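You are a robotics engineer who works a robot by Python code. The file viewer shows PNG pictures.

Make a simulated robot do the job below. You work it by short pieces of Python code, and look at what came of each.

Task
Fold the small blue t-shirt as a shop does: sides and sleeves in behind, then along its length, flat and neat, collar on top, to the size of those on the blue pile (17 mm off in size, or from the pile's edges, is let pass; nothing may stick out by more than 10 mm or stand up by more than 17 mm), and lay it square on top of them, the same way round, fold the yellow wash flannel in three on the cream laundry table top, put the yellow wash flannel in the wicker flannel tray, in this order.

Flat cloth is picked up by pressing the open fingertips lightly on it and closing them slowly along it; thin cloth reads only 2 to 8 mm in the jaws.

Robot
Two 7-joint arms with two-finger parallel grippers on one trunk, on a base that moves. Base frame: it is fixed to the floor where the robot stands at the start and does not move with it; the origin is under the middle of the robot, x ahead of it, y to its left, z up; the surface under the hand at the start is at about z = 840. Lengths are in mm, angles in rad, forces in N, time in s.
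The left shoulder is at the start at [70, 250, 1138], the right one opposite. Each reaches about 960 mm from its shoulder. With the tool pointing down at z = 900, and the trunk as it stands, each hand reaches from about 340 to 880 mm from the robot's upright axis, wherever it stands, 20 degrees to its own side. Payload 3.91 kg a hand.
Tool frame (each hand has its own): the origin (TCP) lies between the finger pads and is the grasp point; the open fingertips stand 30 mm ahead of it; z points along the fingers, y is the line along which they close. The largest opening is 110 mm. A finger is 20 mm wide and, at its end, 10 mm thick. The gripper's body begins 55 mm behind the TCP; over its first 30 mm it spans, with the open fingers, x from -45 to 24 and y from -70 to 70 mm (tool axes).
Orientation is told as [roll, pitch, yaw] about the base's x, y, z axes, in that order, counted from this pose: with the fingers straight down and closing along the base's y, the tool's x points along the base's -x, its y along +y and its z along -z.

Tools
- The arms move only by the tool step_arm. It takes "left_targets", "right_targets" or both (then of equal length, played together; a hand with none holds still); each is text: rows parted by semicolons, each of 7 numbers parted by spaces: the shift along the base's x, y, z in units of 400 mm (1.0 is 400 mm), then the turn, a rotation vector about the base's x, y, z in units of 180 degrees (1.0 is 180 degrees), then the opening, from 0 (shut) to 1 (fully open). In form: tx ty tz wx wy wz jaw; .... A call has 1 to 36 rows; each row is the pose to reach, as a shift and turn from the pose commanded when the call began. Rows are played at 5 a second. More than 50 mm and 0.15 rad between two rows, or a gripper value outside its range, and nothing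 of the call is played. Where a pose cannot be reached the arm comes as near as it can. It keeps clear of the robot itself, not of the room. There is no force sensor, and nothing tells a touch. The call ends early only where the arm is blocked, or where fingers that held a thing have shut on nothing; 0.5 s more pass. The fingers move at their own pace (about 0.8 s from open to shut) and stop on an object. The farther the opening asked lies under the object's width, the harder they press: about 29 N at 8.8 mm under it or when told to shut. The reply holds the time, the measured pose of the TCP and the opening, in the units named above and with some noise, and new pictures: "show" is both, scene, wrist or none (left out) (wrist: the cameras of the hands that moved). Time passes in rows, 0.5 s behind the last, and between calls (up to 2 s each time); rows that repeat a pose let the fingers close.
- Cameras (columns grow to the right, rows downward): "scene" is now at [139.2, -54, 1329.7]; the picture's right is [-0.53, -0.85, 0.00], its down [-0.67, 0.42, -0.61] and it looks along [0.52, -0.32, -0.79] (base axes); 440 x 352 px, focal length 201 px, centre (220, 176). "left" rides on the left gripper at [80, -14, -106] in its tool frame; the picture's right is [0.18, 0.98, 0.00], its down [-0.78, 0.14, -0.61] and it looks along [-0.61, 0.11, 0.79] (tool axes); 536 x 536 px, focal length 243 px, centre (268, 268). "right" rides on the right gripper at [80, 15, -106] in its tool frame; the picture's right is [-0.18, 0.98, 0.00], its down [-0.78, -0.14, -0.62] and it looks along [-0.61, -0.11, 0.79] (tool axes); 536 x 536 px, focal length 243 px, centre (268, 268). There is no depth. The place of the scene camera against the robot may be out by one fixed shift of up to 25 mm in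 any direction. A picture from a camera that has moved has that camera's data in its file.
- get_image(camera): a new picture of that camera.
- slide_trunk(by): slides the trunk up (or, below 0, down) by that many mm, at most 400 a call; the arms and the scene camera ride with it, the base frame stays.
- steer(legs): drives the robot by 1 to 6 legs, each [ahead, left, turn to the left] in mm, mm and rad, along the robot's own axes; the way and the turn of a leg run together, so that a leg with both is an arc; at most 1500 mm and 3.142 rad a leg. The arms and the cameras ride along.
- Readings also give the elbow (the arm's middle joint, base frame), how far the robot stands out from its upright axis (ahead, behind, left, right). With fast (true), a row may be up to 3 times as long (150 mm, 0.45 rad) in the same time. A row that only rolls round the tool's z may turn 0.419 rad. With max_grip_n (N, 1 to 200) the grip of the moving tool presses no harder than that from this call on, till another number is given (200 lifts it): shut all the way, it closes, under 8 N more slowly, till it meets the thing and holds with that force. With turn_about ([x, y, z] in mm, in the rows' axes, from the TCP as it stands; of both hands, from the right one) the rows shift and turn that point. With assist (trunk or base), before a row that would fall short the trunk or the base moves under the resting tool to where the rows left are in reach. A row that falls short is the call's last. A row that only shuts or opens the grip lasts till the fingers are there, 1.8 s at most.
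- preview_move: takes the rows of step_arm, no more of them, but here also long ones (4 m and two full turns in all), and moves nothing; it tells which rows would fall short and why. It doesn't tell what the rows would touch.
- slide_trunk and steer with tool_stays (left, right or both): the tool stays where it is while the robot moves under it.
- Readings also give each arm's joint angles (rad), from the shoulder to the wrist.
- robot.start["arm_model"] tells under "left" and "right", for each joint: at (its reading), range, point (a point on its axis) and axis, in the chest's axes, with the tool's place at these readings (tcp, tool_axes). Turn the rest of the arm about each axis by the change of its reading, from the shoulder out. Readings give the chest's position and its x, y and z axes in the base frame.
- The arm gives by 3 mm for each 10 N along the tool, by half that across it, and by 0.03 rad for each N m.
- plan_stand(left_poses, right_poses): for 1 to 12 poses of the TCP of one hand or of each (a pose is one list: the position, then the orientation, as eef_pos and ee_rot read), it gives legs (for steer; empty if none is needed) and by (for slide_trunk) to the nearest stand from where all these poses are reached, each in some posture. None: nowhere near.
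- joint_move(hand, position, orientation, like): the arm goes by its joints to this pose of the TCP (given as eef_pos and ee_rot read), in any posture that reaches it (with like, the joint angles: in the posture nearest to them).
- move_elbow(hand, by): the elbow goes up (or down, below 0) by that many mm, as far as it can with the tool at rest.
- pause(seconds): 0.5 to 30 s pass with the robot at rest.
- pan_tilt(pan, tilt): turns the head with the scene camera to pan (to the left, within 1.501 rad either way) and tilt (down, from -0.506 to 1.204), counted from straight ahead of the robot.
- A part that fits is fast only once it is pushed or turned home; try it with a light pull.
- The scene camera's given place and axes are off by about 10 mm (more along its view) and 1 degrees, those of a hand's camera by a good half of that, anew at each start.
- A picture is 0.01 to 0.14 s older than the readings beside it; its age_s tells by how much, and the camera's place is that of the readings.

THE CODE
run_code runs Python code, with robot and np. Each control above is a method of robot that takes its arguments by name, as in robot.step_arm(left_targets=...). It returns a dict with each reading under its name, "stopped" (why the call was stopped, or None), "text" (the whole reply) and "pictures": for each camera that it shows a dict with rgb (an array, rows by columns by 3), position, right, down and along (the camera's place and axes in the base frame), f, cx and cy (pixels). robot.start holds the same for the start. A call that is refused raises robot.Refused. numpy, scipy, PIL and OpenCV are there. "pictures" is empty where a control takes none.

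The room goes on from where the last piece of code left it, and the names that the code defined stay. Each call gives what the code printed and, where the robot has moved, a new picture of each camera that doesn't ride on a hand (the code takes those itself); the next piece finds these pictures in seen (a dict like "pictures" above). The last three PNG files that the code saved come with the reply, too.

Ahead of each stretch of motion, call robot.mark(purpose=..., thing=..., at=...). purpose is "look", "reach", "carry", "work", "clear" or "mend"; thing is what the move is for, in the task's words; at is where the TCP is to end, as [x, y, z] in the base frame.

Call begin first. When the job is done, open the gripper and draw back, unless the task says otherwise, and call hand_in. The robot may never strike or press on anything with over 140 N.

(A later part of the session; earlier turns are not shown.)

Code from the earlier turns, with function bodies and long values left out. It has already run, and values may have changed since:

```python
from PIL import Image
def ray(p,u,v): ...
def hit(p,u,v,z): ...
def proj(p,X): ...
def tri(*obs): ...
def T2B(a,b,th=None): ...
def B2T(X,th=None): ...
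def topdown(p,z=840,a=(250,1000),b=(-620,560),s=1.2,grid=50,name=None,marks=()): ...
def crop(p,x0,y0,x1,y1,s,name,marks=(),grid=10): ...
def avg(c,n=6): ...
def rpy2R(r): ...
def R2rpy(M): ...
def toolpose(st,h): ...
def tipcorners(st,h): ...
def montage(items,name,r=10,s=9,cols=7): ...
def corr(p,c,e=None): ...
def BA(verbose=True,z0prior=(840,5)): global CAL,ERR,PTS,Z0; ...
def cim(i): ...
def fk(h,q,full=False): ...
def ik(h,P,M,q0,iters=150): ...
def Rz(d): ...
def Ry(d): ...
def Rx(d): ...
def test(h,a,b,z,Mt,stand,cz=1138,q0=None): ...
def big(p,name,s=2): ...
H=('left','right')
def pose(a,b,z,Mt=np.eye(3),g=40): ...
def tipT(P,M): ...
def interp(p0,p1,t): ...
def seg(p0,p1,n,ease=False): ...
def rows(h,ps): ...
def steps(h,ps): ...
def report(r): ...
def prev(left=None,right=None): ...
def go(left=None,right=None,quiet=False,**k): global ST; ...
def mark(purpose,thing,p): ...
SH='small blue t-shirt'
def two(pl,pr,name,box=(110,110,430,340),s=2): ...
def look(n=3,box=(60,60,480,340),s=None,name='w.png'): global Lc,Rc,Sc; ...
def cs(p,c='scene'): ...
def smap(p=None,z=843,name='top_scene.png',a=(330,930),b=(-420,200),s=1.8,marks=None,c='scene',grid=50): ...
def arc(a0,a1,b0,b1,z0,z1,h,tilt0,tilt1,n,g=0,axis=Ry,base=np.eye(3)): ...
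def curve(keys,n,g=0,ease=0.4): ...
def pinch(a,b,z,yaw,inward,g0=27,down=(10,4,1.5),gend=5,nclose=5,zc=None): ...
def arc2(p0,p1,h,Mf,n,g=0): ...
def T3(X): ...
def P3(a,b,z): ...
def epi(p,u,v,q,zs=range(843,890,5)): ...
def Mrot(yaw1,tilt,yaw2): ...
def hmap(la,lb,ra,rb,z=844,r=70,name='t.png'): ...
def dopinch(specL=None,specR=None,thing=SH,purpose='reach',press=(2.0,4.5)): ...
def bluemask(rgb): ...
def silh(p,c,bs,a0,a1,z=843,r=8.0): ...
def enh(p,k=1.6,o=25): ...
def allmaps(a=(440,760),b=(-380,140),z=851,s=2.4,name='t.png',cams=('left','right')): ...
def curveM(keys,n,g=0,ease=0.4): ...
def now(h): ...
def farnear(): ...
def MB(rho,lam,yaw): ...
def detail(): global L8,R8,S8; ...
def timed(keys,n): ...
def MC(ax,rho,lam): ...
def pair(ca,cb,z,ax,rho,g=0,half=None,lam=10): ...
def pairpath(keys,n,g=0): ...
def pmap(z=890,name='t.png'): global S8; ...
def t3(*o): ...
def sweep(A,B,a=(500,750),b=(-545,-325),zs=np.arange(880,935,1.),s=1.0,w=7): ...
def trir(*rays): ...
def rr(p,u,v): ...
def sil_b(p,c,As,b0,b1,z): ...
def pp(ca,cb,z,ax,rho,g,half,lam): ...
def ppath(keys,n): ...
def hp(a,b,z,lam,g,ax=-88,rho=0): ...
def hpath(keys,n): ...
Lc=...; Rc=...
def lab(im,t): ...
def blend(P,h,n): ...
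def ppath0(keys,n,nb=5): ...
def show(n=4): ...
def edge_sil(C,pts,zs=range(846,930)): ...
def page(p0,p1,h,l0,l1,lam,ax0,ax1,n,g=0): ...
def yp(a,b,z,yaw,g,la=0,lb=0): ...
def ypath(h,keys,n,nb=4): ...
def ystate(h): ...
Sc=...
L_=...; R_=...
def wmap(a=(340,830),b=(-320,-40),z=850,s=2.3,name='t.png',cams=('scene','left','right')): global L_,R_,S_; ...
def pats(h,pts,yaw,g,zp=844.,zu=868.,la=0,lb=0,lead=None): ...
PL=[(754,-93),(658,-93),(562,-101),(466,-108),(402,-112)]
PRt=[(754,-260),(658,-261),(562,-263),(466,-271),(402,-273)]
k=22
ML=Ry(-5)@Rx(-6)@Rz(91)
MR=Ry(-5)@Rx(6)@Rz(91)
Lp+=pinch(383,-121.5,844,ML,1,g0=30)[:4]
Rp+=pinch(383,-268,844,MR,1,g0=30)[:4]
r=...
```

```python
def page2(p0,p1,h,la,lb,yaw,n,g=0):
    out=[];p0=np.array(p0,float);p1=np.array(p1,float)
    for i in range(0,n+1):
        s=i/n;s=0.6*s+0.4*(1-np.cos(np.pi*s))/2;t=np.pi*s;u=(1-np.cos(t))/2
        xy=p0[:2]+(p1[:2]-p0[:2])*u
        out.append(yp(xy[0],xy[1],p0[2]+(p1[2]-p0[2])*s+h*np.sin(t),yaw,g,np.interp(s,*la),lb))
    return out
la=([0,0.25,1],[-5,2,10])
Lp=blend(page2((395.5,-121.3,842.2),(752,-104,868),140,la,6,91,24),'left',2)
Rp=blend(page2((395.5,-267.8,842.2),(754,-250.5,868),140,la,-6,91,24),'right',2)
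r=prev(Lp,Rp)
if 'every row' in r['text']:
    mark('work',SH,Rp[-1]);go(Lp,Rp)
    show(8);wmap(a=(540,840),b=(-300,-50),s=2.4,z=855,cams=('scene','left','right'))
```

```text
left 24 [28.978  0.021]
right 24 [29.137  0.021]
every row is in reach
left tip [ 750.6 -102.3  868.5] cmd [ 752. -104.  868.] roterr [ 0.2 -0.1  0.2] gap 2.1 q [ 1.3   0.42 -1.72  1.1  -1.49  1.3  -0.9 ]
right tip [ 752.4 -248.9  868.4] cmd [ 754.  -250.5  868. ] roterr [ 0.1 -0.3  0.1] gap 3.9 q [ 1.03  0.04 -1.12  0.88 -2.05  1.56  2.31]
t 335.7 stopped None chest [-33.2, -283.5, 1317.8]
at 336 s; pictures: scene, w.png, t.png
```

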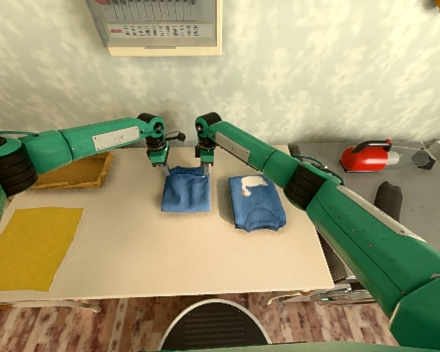

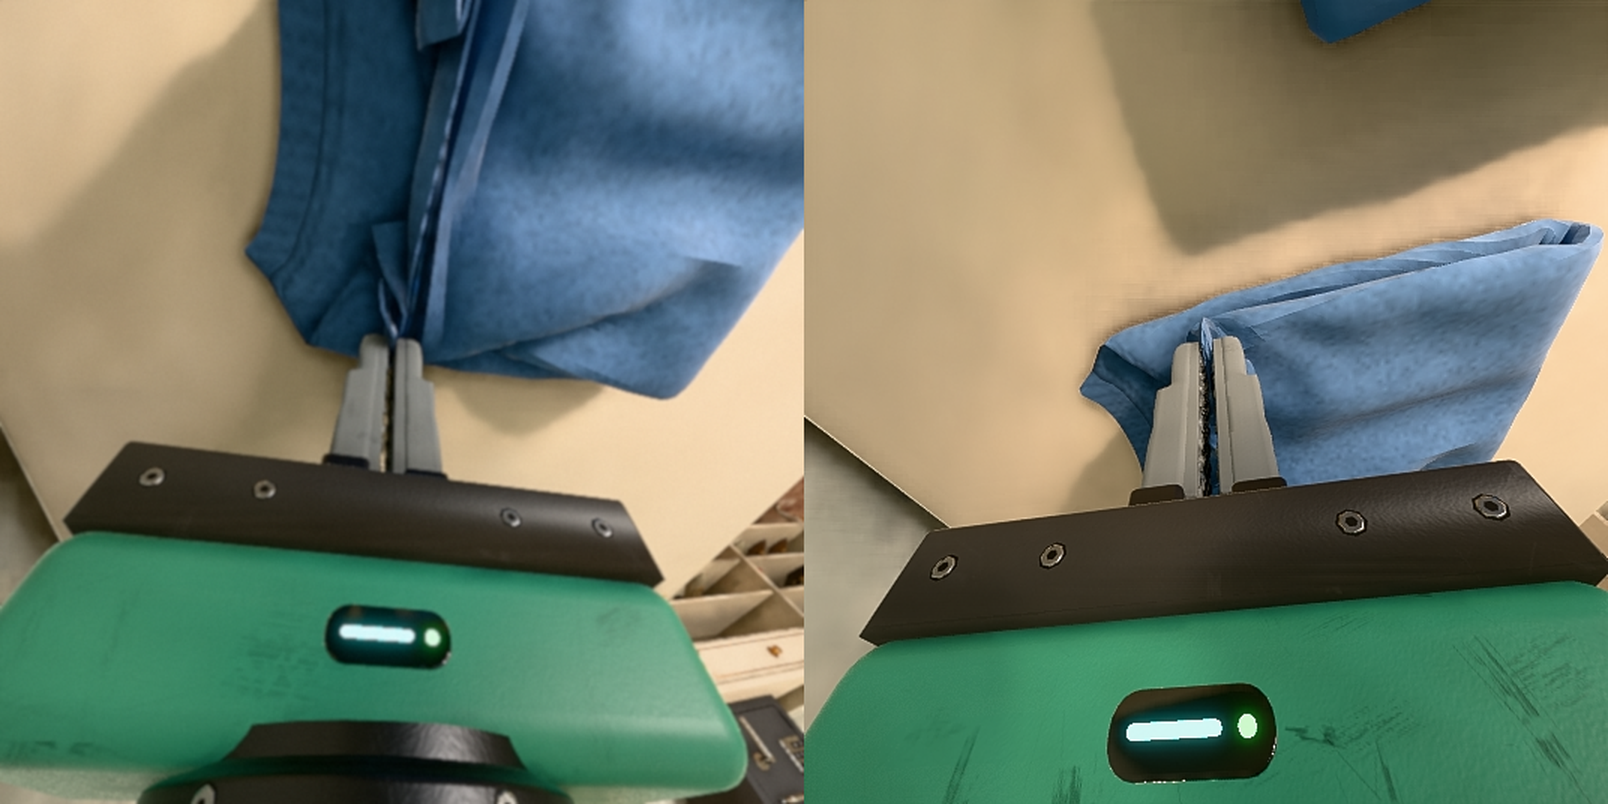

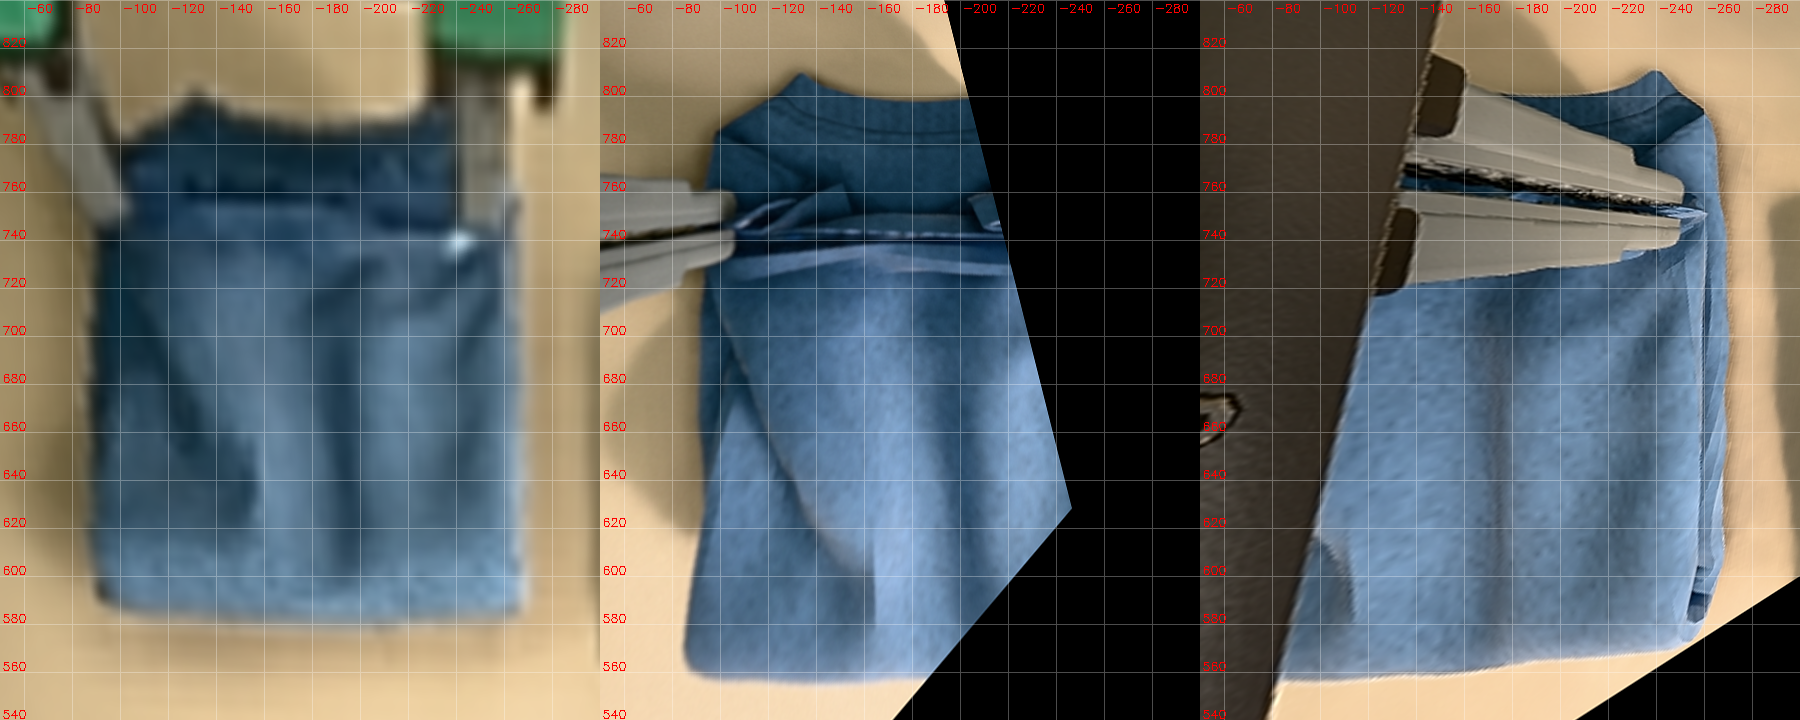

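```python
Lp=ypath('left',[(0,*ystate('left')),(4,771,-102,863,91,0,14,6)],4,nb=1)
Rp=ypath('right',[(0,*ystate('right')),(4,771,-251.5,863,91,0,10,-6)],4,nb=1)
r=prev(Lp,Rp)
if 'every row' in r['text']:
    mark('work',SH,Rp[-1]);go(Lp,Rp)
    show(8);wmap(a=(540,840),b=(-300,-50),s=2.4,z=855,cams=('scene','left','right'))
    print(T3(L_['position']),T3(R_['position']))
```

```text
left 4 [5.455 0.017]
right 4 [4.437 0.   ]
every row is in reach
left tip [ 769.4 -100.8  863.9] cmd [ 771. -102.  863.] roterr [0.1 0.  0.2] gap 2.1 q [ 1.28  0.32 -1.7   0.89 -1.43  1.38 -1.02]
right tip [ 769.6 -249.8  863.6] cmd [ 771.  -251.5  863. ] roterr [ 0.2 -0.3  0.1] gap 3.9 q [ 1.06 -0.   -1.12  0.76 -2.05  1.54  2.24]
t 337.2 stopped None chest [-33.4, -283.4, 1317.8]
[ 814.  -170.5 1001. ] [ 780.6 -338.7  980.3]
at 337 s; pictures: scene, w.png, t.png
```

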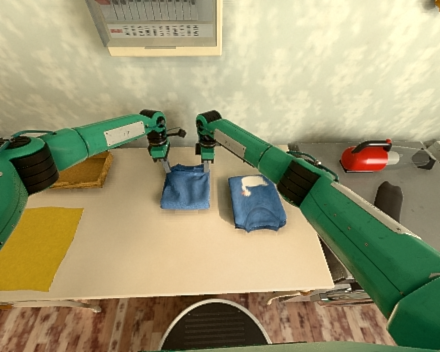

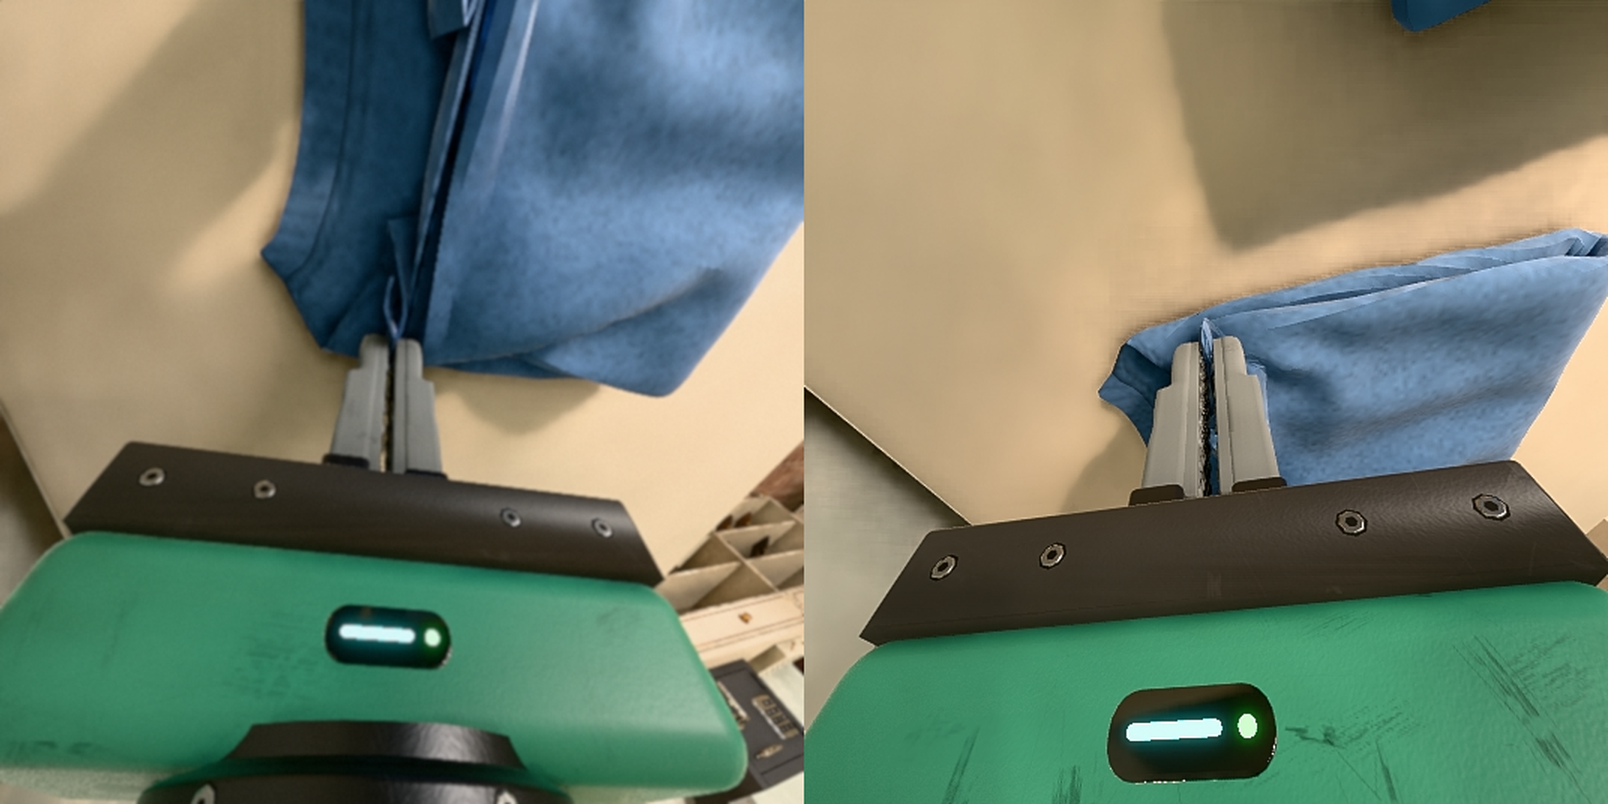

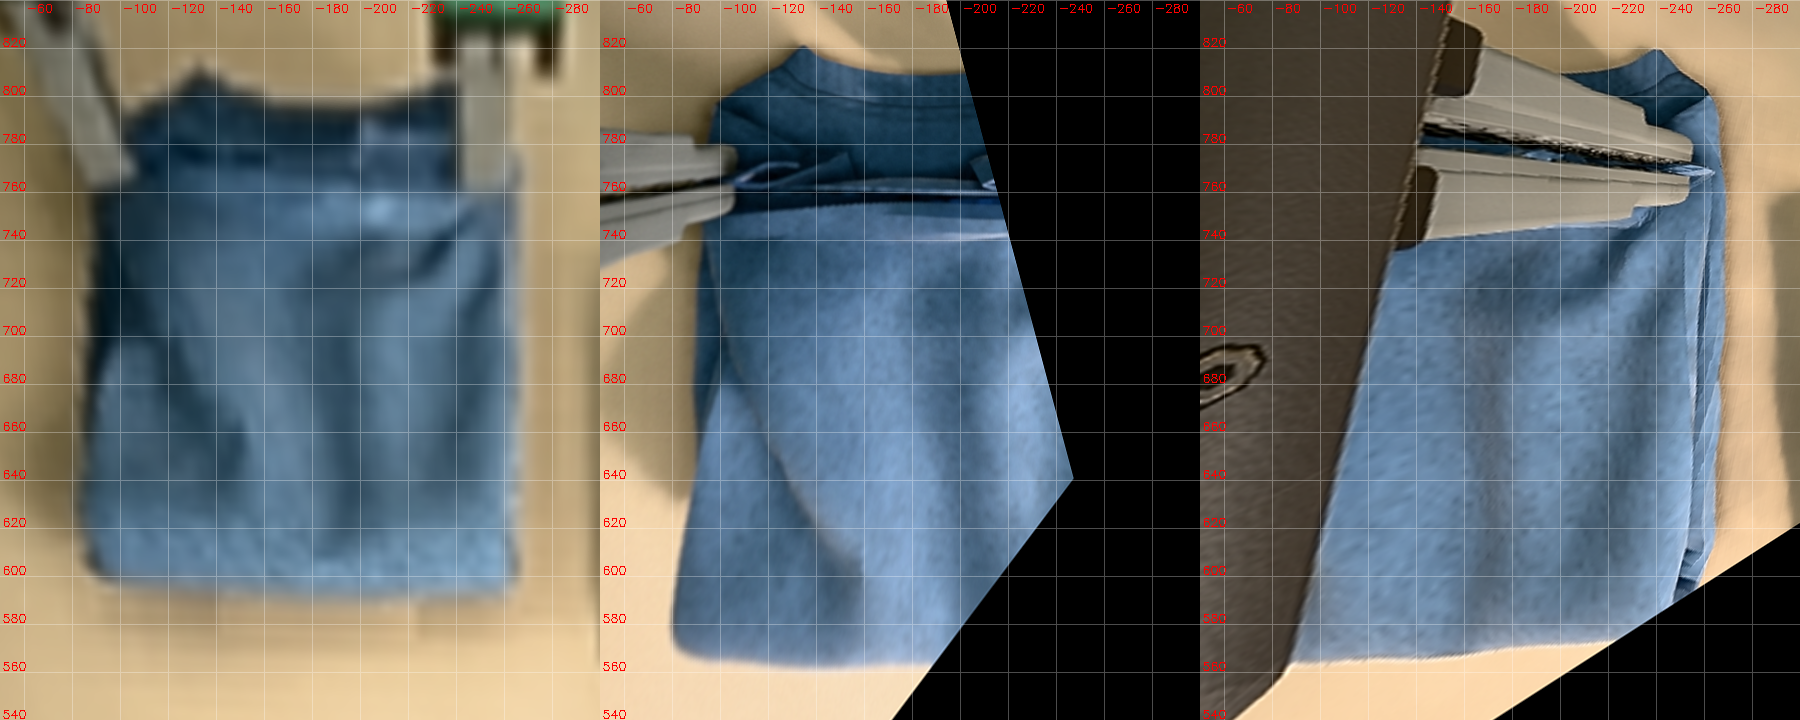

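```python
print(ystate('left'),ystate('right'))
Lp=ypath('left',[(0,*ystate('left')),(3,766,-102,905,91,0,12,6),(6,780,-102,903,91,0,12,6),(10,783,-102,862,91,0,14,6)],10,nb=1)
Rp=ypath('right',[(0,*ystate('right')),(3,766,-251.5,905,91,0,9,-6),(6,780,-251.5,903,91,0,8,-6),(10,783,-251.5,862,91,0,8,-6)],10,nb=1)
r=prev(Lp,Rp)
if 'every row' in r['text']:
    mark('work',SH,Rp[-1]);go(Lp,Rp)
    show(8);wmap(a=(540,850),b=(-300,-50),s=2.4,z=855,cams=('scene','left','right'))
    print(T3(L_['position']),T3(R_['position']))
```

```text
(np.float64(771.0), np.float64(-102.0), np.float64(863.0), np.float64(91.0), 0.0, np.float64(14.0), np.float64(6.0)) (np.float64(771.0), np.float64(-251.5), np.float64(863.0), np.float64(91.0), 0.0, np.float64(10.0), np.float64(-6.0))
left 10 [20.861  0.017]
right 10 [20.718  0.007]
every row is in reach
left tip [ 781.6 -100.3  862.7] cmd [ 783. -102.  862.] roterr [-0.   0.2  0.1] gap 2.1 q [ 1.28  0.29 -1.69  0.8  -1.42  1.39 -1.07]
right tip [ 782.5 -249.8  862.5] cmd [ 783.  -251.5  862. ] roterr [ 0.1  0.1 -0. ] gap 3.9 q [ 1.08 -0.02 -1.13  0.71 -2.05  1.5   2.22]
t 339.8 stopped None chest [-33.2, -283.6, 1317.8]
[ 826.3 -169.9 1000. ] [ 789.7 -338.5  979.9]
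at 340 s; pictures: scene, w.png, t.png
```

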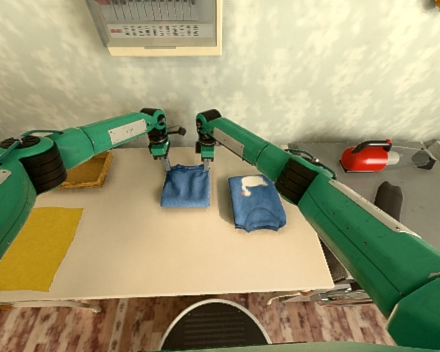

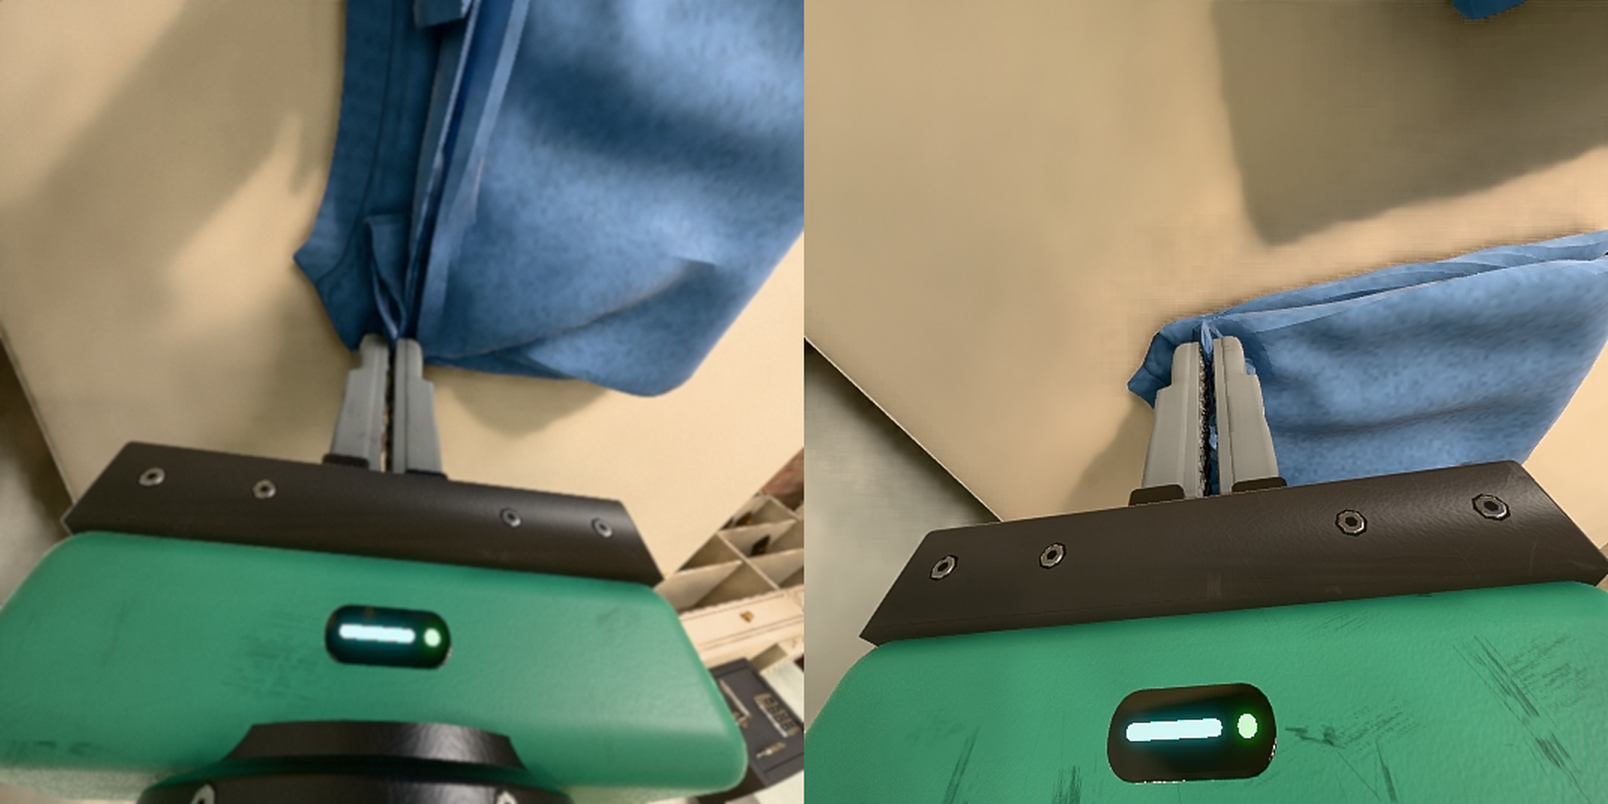

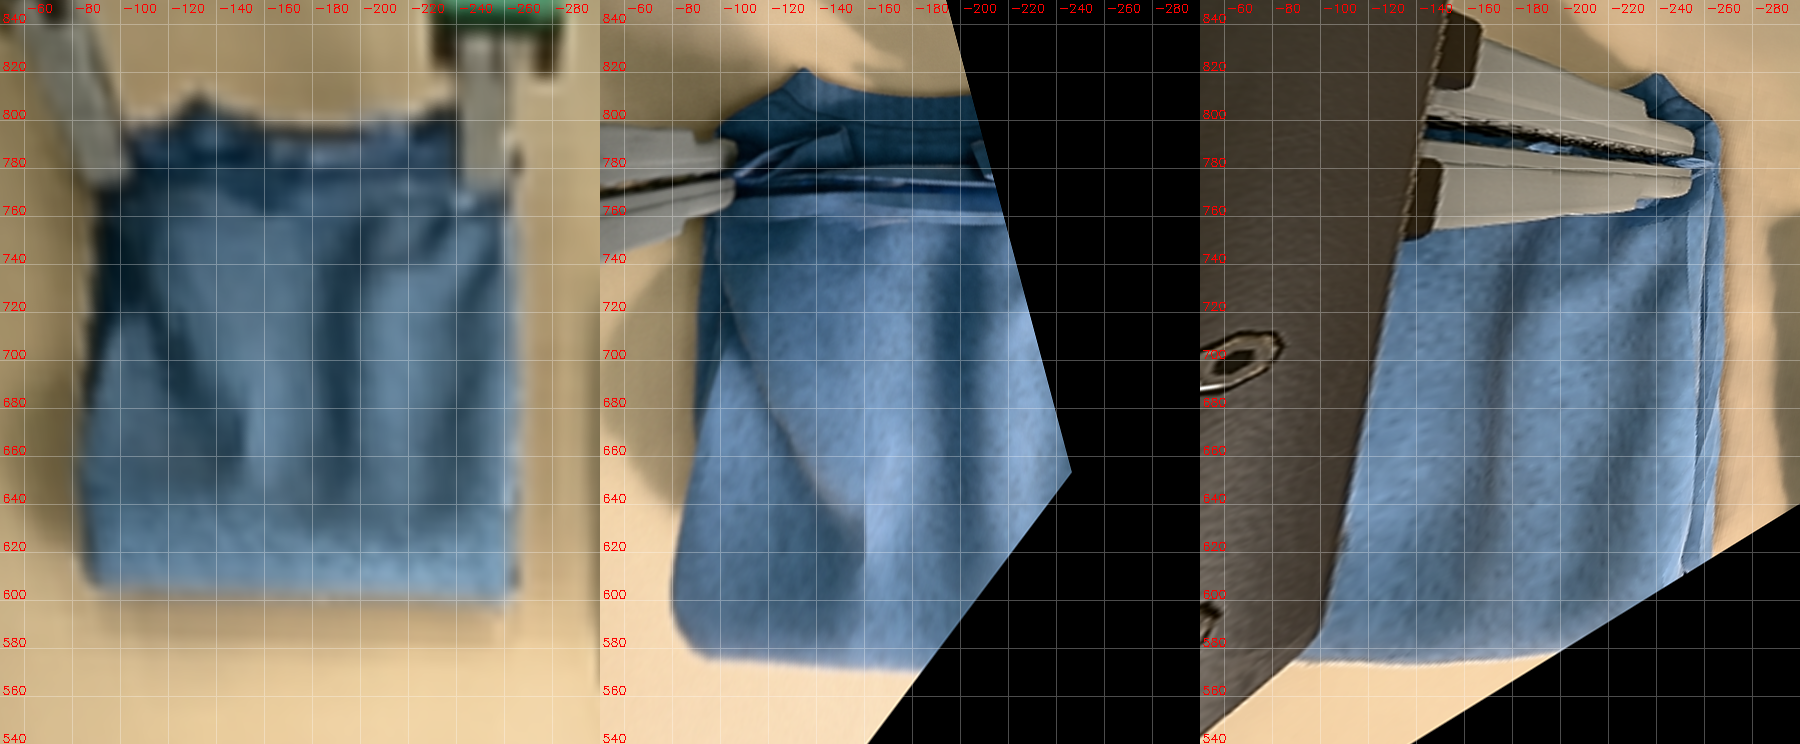

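```python
Lp=ypath('left',[(0,*ystate('left')),(1,783,-102,859,91,12,14,6),(2,784,-102,858,91,16,14,6),(5,800,-102,872,91,18,10,6),(8,775,-102,905,91,12,4,8),(14,622,-100,902,91,0,0,12),(16,608,-99,878,91,0,0,12)],16,nb=1)
Rp=ypath('right',[(0,*ystate('right')),(1,783,-251.5,859,91,12,8,-6),(2,784,-251.5,858,91,16,8,-6),(5,800,-251.5,872,91,18,3,-6),(8,775,-248,905,91,12,2,-8),(14,620,-217,902,91,0,0,-12),(16,605,-214,878,91,0,0,-12)],16,nb=1)
Lp+=pats('left',[(608,-99),(606,-137),(605,-176)],91,0,zp=849.5,zu=880,lb=12)
Rp+=pats('right',[(605,-214),(604,-253)],91,0,zp=849.5,zu=880,lb=-12)
Rp+=ypath('right',[(0,604,-253,849.5,91,0,0,-12),(2,604,-265,878,91,0,0,-12),(4,615,-298,890,91,6,0,-12),(6,640,-300,900,91,14,0,-12)],6,nb=1e-9)
print(len(Lp),len(Rp))
r=prev(Lp,Rp)
if 'every row' in r['text']:
    mark('work',SH,Lp[-1]);go(Lp,Rp)
    Lp=ypath('left',[(0,*ystate('left')),(2,606,-170,880,91,6,0,12),(6,690,-120,915,91,30,2,9),(10,772,-103,905,91,46,8,6)],10,nb=1)
    Rp=ypath('right',[(0,*ystate('right')),(6,720,-272,915,91,34,2,-8),(10,772,-251,905,91,46,6,-6)],10,nb=1)
    r=prev(Lp,Rp)
    if 'every row' in r['text']:
        mark('reach',SH,Rp[-1]);go(Lp,Rp)
    show(8);wmap(a=(540,850),b=(-300,-50),s=2.4,z=855,cams=('scene','left','right'))
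    print(T3(L_['position']),T3(R_['position']))
```

```text
31 31
left 31 [32.552  0.043]
right 31 [33.202  0.04 ]
every row is in reach
left tip [ 604.1 -175.2  850.9] cmd [ 605.  -176.   849.5] roterr [0.3 0.3 0.1] gap 0.0 q [ 1.25  0.58 -1.81  1.74 -1.85  1.02 -0.35]
right tip [ 638.5 -299.2  901.3] cmd [ 640. -300.  900.] roterr [ 0.1  0.2 -0.1] gap 13.9 q [ 0.83  0.41 -1.1   1.67 -2.13  1.54  2.62]
t 346.5 stopped None chest [-34.3, -283.6, 1317.5]
left 10 [32.52   0.036]
right 10 [15.25   0.023]
every row is in reach
left tip [ 770.2 -101.5  905.7] cmd [ 772. -103.  905.] roterr [0.2 0.1 0.2] gap 45.8 q [ 1.35  0.42 -1.72  1.09 -1.48  1.32 -0.9 ]
right tip [ 770.2 -250.2  906.3] cmd [ 772. -251.  905.] roterr [ 0.3 -0.1  0. ] gap 46.0 q [ 1.07  0.06 -1.12  0.94 -2.06  1.57  2.34]
t 349.0 stopped None chest [-33.4, -283.5, 1318.5]
[ 800.4 -171.2 1046.9] [ 773.2 -339.3 1023.4]
at 349 s; pictures: scene, w.png, t.png
```

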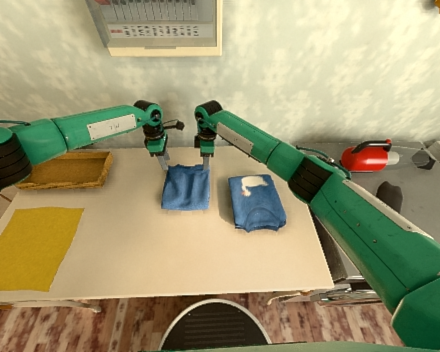

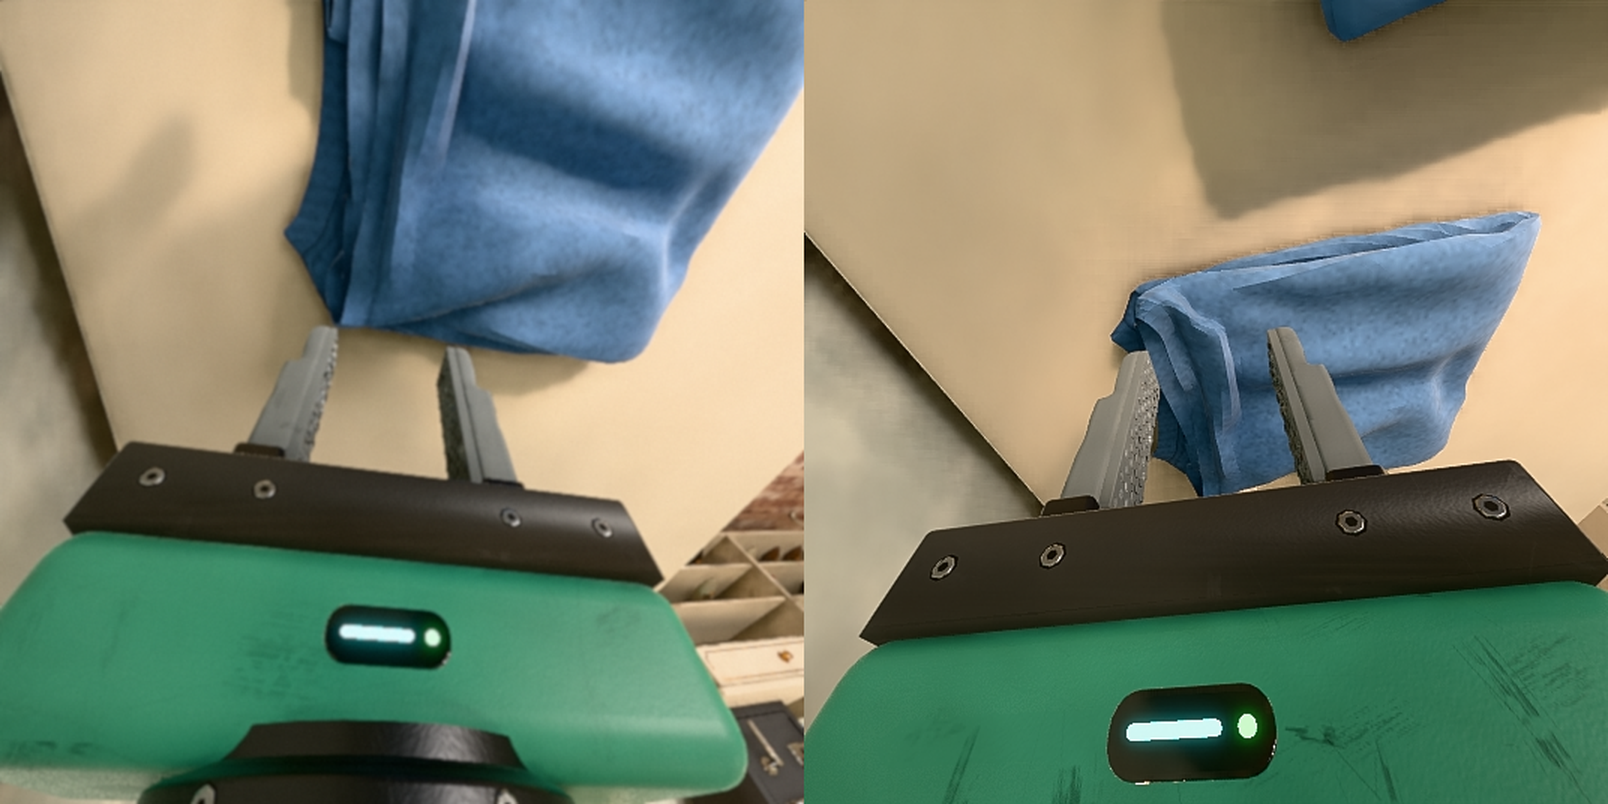

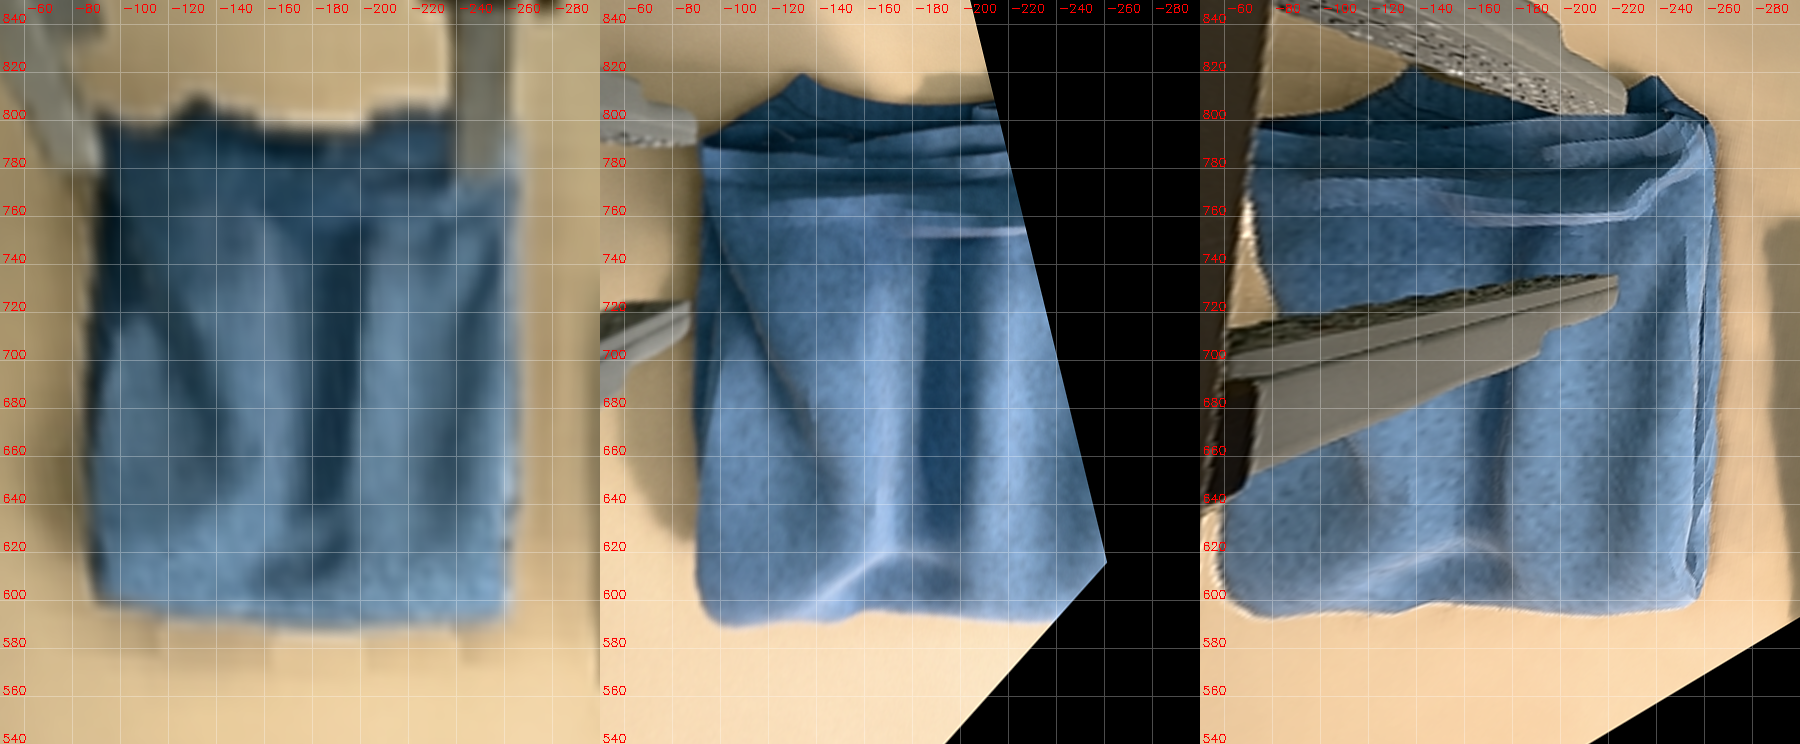

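```python
V10=(Lc,Rc,Sc)
Lp=ypath('left',[(0,*ystate('left')),(3,789,-104,878,91,46,9,5),(6,790,-104,853,91,46,9,5),(8,790,-104,846.5,91,46,9,5)],8,nb=1)
Rp=ypath('right',[(0,*ystate('right')),(3,793,-254,878,91,48,8,-5),(6,795,-254.5,853,91,48,8,-5),(8,795,-254.5,846.5,91,48,8,-5)],8,nb=1)
r=prev(Lp,Rp)
if 'every row' in r['text']:
    mark('reach',SH,Rp[-1]);go(Lp,Rp)
    show(6)
```

```text
left 8 [12.388  0.012]
right 8 [13.813  0.019]
every row is in reach
left tip [ 788.9 -103.3  850.3] cmd [ 790.  -104.   846.5] roterr [ 0.3 -0.1  0.3] gap 45.4 q [ 1.27  0.3  -1.72  0.84 -1.48  1.29 -1.02]
right tip [ 793.5 -253.4  849.6] cmd [ 795.  -254.5  846.5] roterr [-0.1 -0.3 -0.1] gap 48.1 q [ 1.09 -0.08 -1.14  0.56 -2.06  1.46  2.15]
t 351.1 stopped None chest [-35.1, -283.0, 1318.5]
at 351 s; pictures: scene, w.png
```

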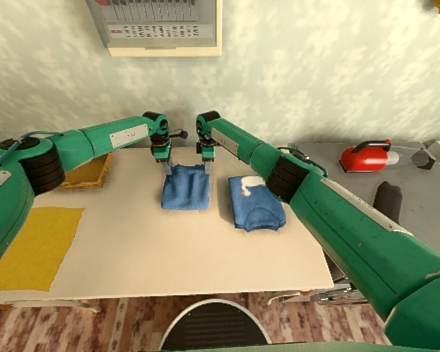

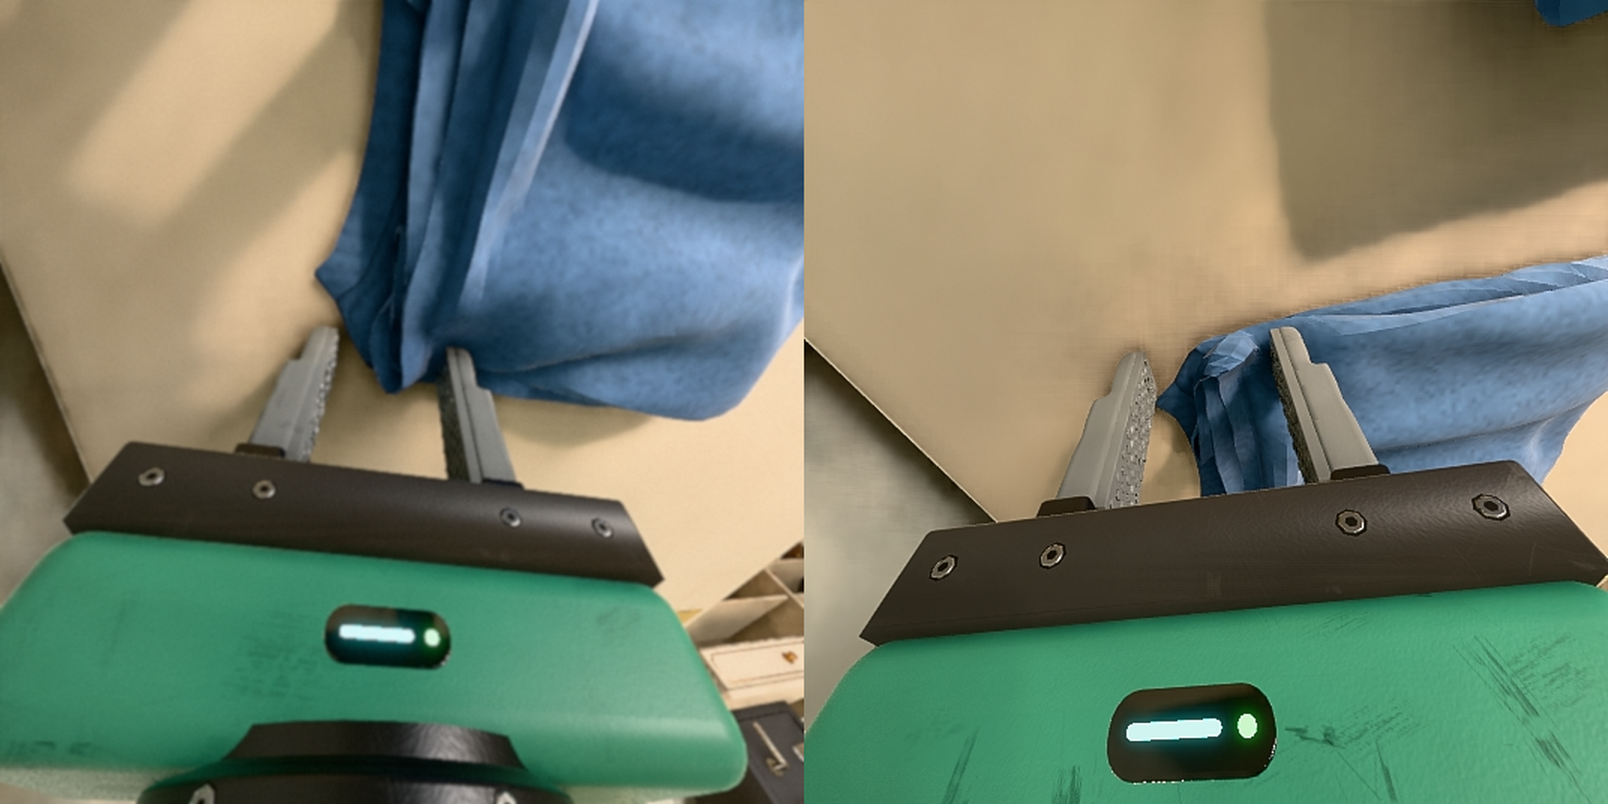

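```python
Lp=ypath('left',[(0,*ystate('left')),(4,781,-104,846,91,28,11,5)],4,nb=1)
Rp=ypath('right',[(0,*ystate('right')),(4,785,-254.5,845.8,91,28,10,-5)],4,nb=1)
r=prev(Lp,Rp)
if 'every row' in r['text']:
    go(Lp,Rp)
    look(6,box=(170,130,370,330))
    Image.fromarray(np.hstack([crop(Lc,170,130,370,330,4,None),crop(Rc,170,130,370,330,4,None)])).save('w.png')
```

```text
left 4 [2.001 0.009]
right 4 [2.254 0.009]
every row is in reach
left tip [ 783.  -102.9  849.6] cmd [ 781. -104.  846.] roterr [ 0.2 -0.4  0.3] gap 28.6 q [ 1.27  0.3  -1.72  0.85 -1.46  1.32 -1.02]
right tip [ 786.9 -252.9  849. ] cmd [ 785.  -254.5  845.8] roterr [ 0.3 -0.7 -0.2] gap 28.2 q [ 1.09 -0.07 -1.13  0.59 -2.05  1.48  2.16]
t 352.2 stopped None chest [-33.3, -283.6, 1318.5]
at 352 s; pictures: scene, w.png
```

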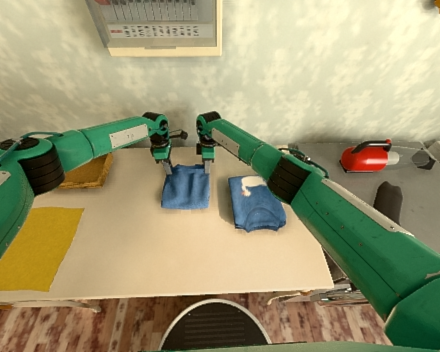

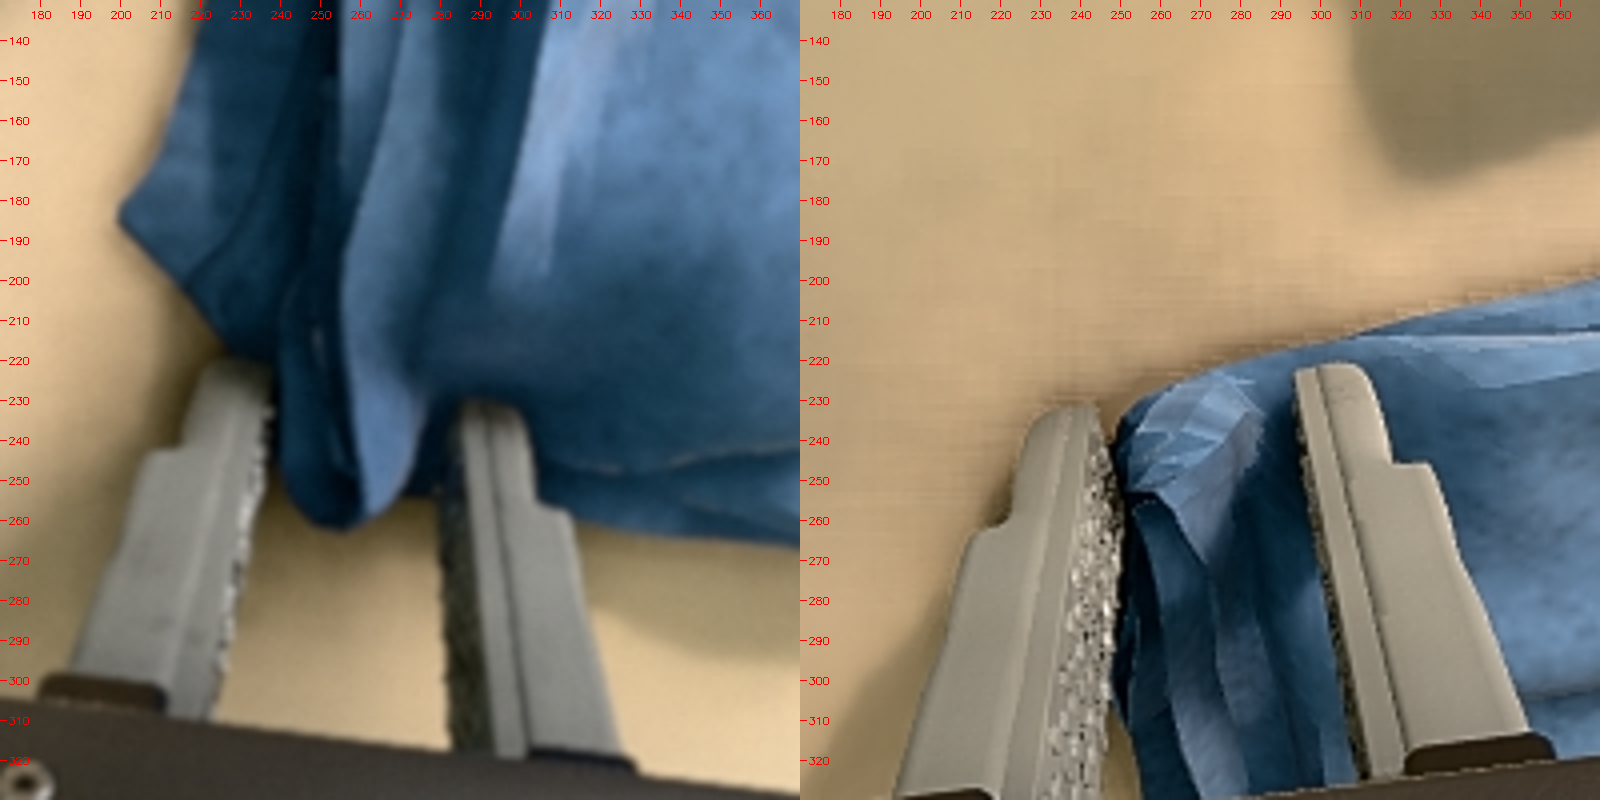

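```python
Lp=ypath('left',[(0,*ystate('left')),(2,777,-103.5,846,91,18,16,5),(5,772,-103.5,847.5,91,7,18,5),(6,772,-103.5,848,91,0,18,5),(10,766,-103.5,890,91,0,12,6)],10,nb=1)
Rp=ypath('right',[(0,*ystate('right')),(2,780,-255,846,91,18,12,-5),(5,775,-255,847.5,91,7,13,-5),(6,775,-255,848,91,0,13,-5),(10,769,-255,890,91,0,10,-6)],10,nb=1)
r=prev(Lp,Rp)
if 'every row' in r['text']:
    mark('reach',SH,Rp[5]);go(Lp,Rp)
    show(6)
    Image.fromarray(np.hstack([crop(Lc,170,90,370,330,4,None),crop(Rc,170,90,370,330,4,None)])).save('a.png')
```

```text
left 10 [17.488  0.053]
right 10 [17.195  0.023]
every row is in reach
left tip [ 764.4 -102.4  890.4] cmd [ 766.  -103.5  890. ] roterr [0.  0.2 0.1] gap 7.3 q [ 1.32  0.38 -1.7   1.01 -1.44  1.37 -0.95]
right tip [ 767.1 -254.3  891.1] cmd [ 769. -255.  890.] roterr [ 0.  -0.3 -0.2] gap 5.5 q [ 1.08  0.04 -1.12  0.85 -2.02  1.59  2.29]
t 359.8 stopped None chest [-33.5, -283.3, 1318.3]
at 360 s; pictures: scene, w.png, a.png
```

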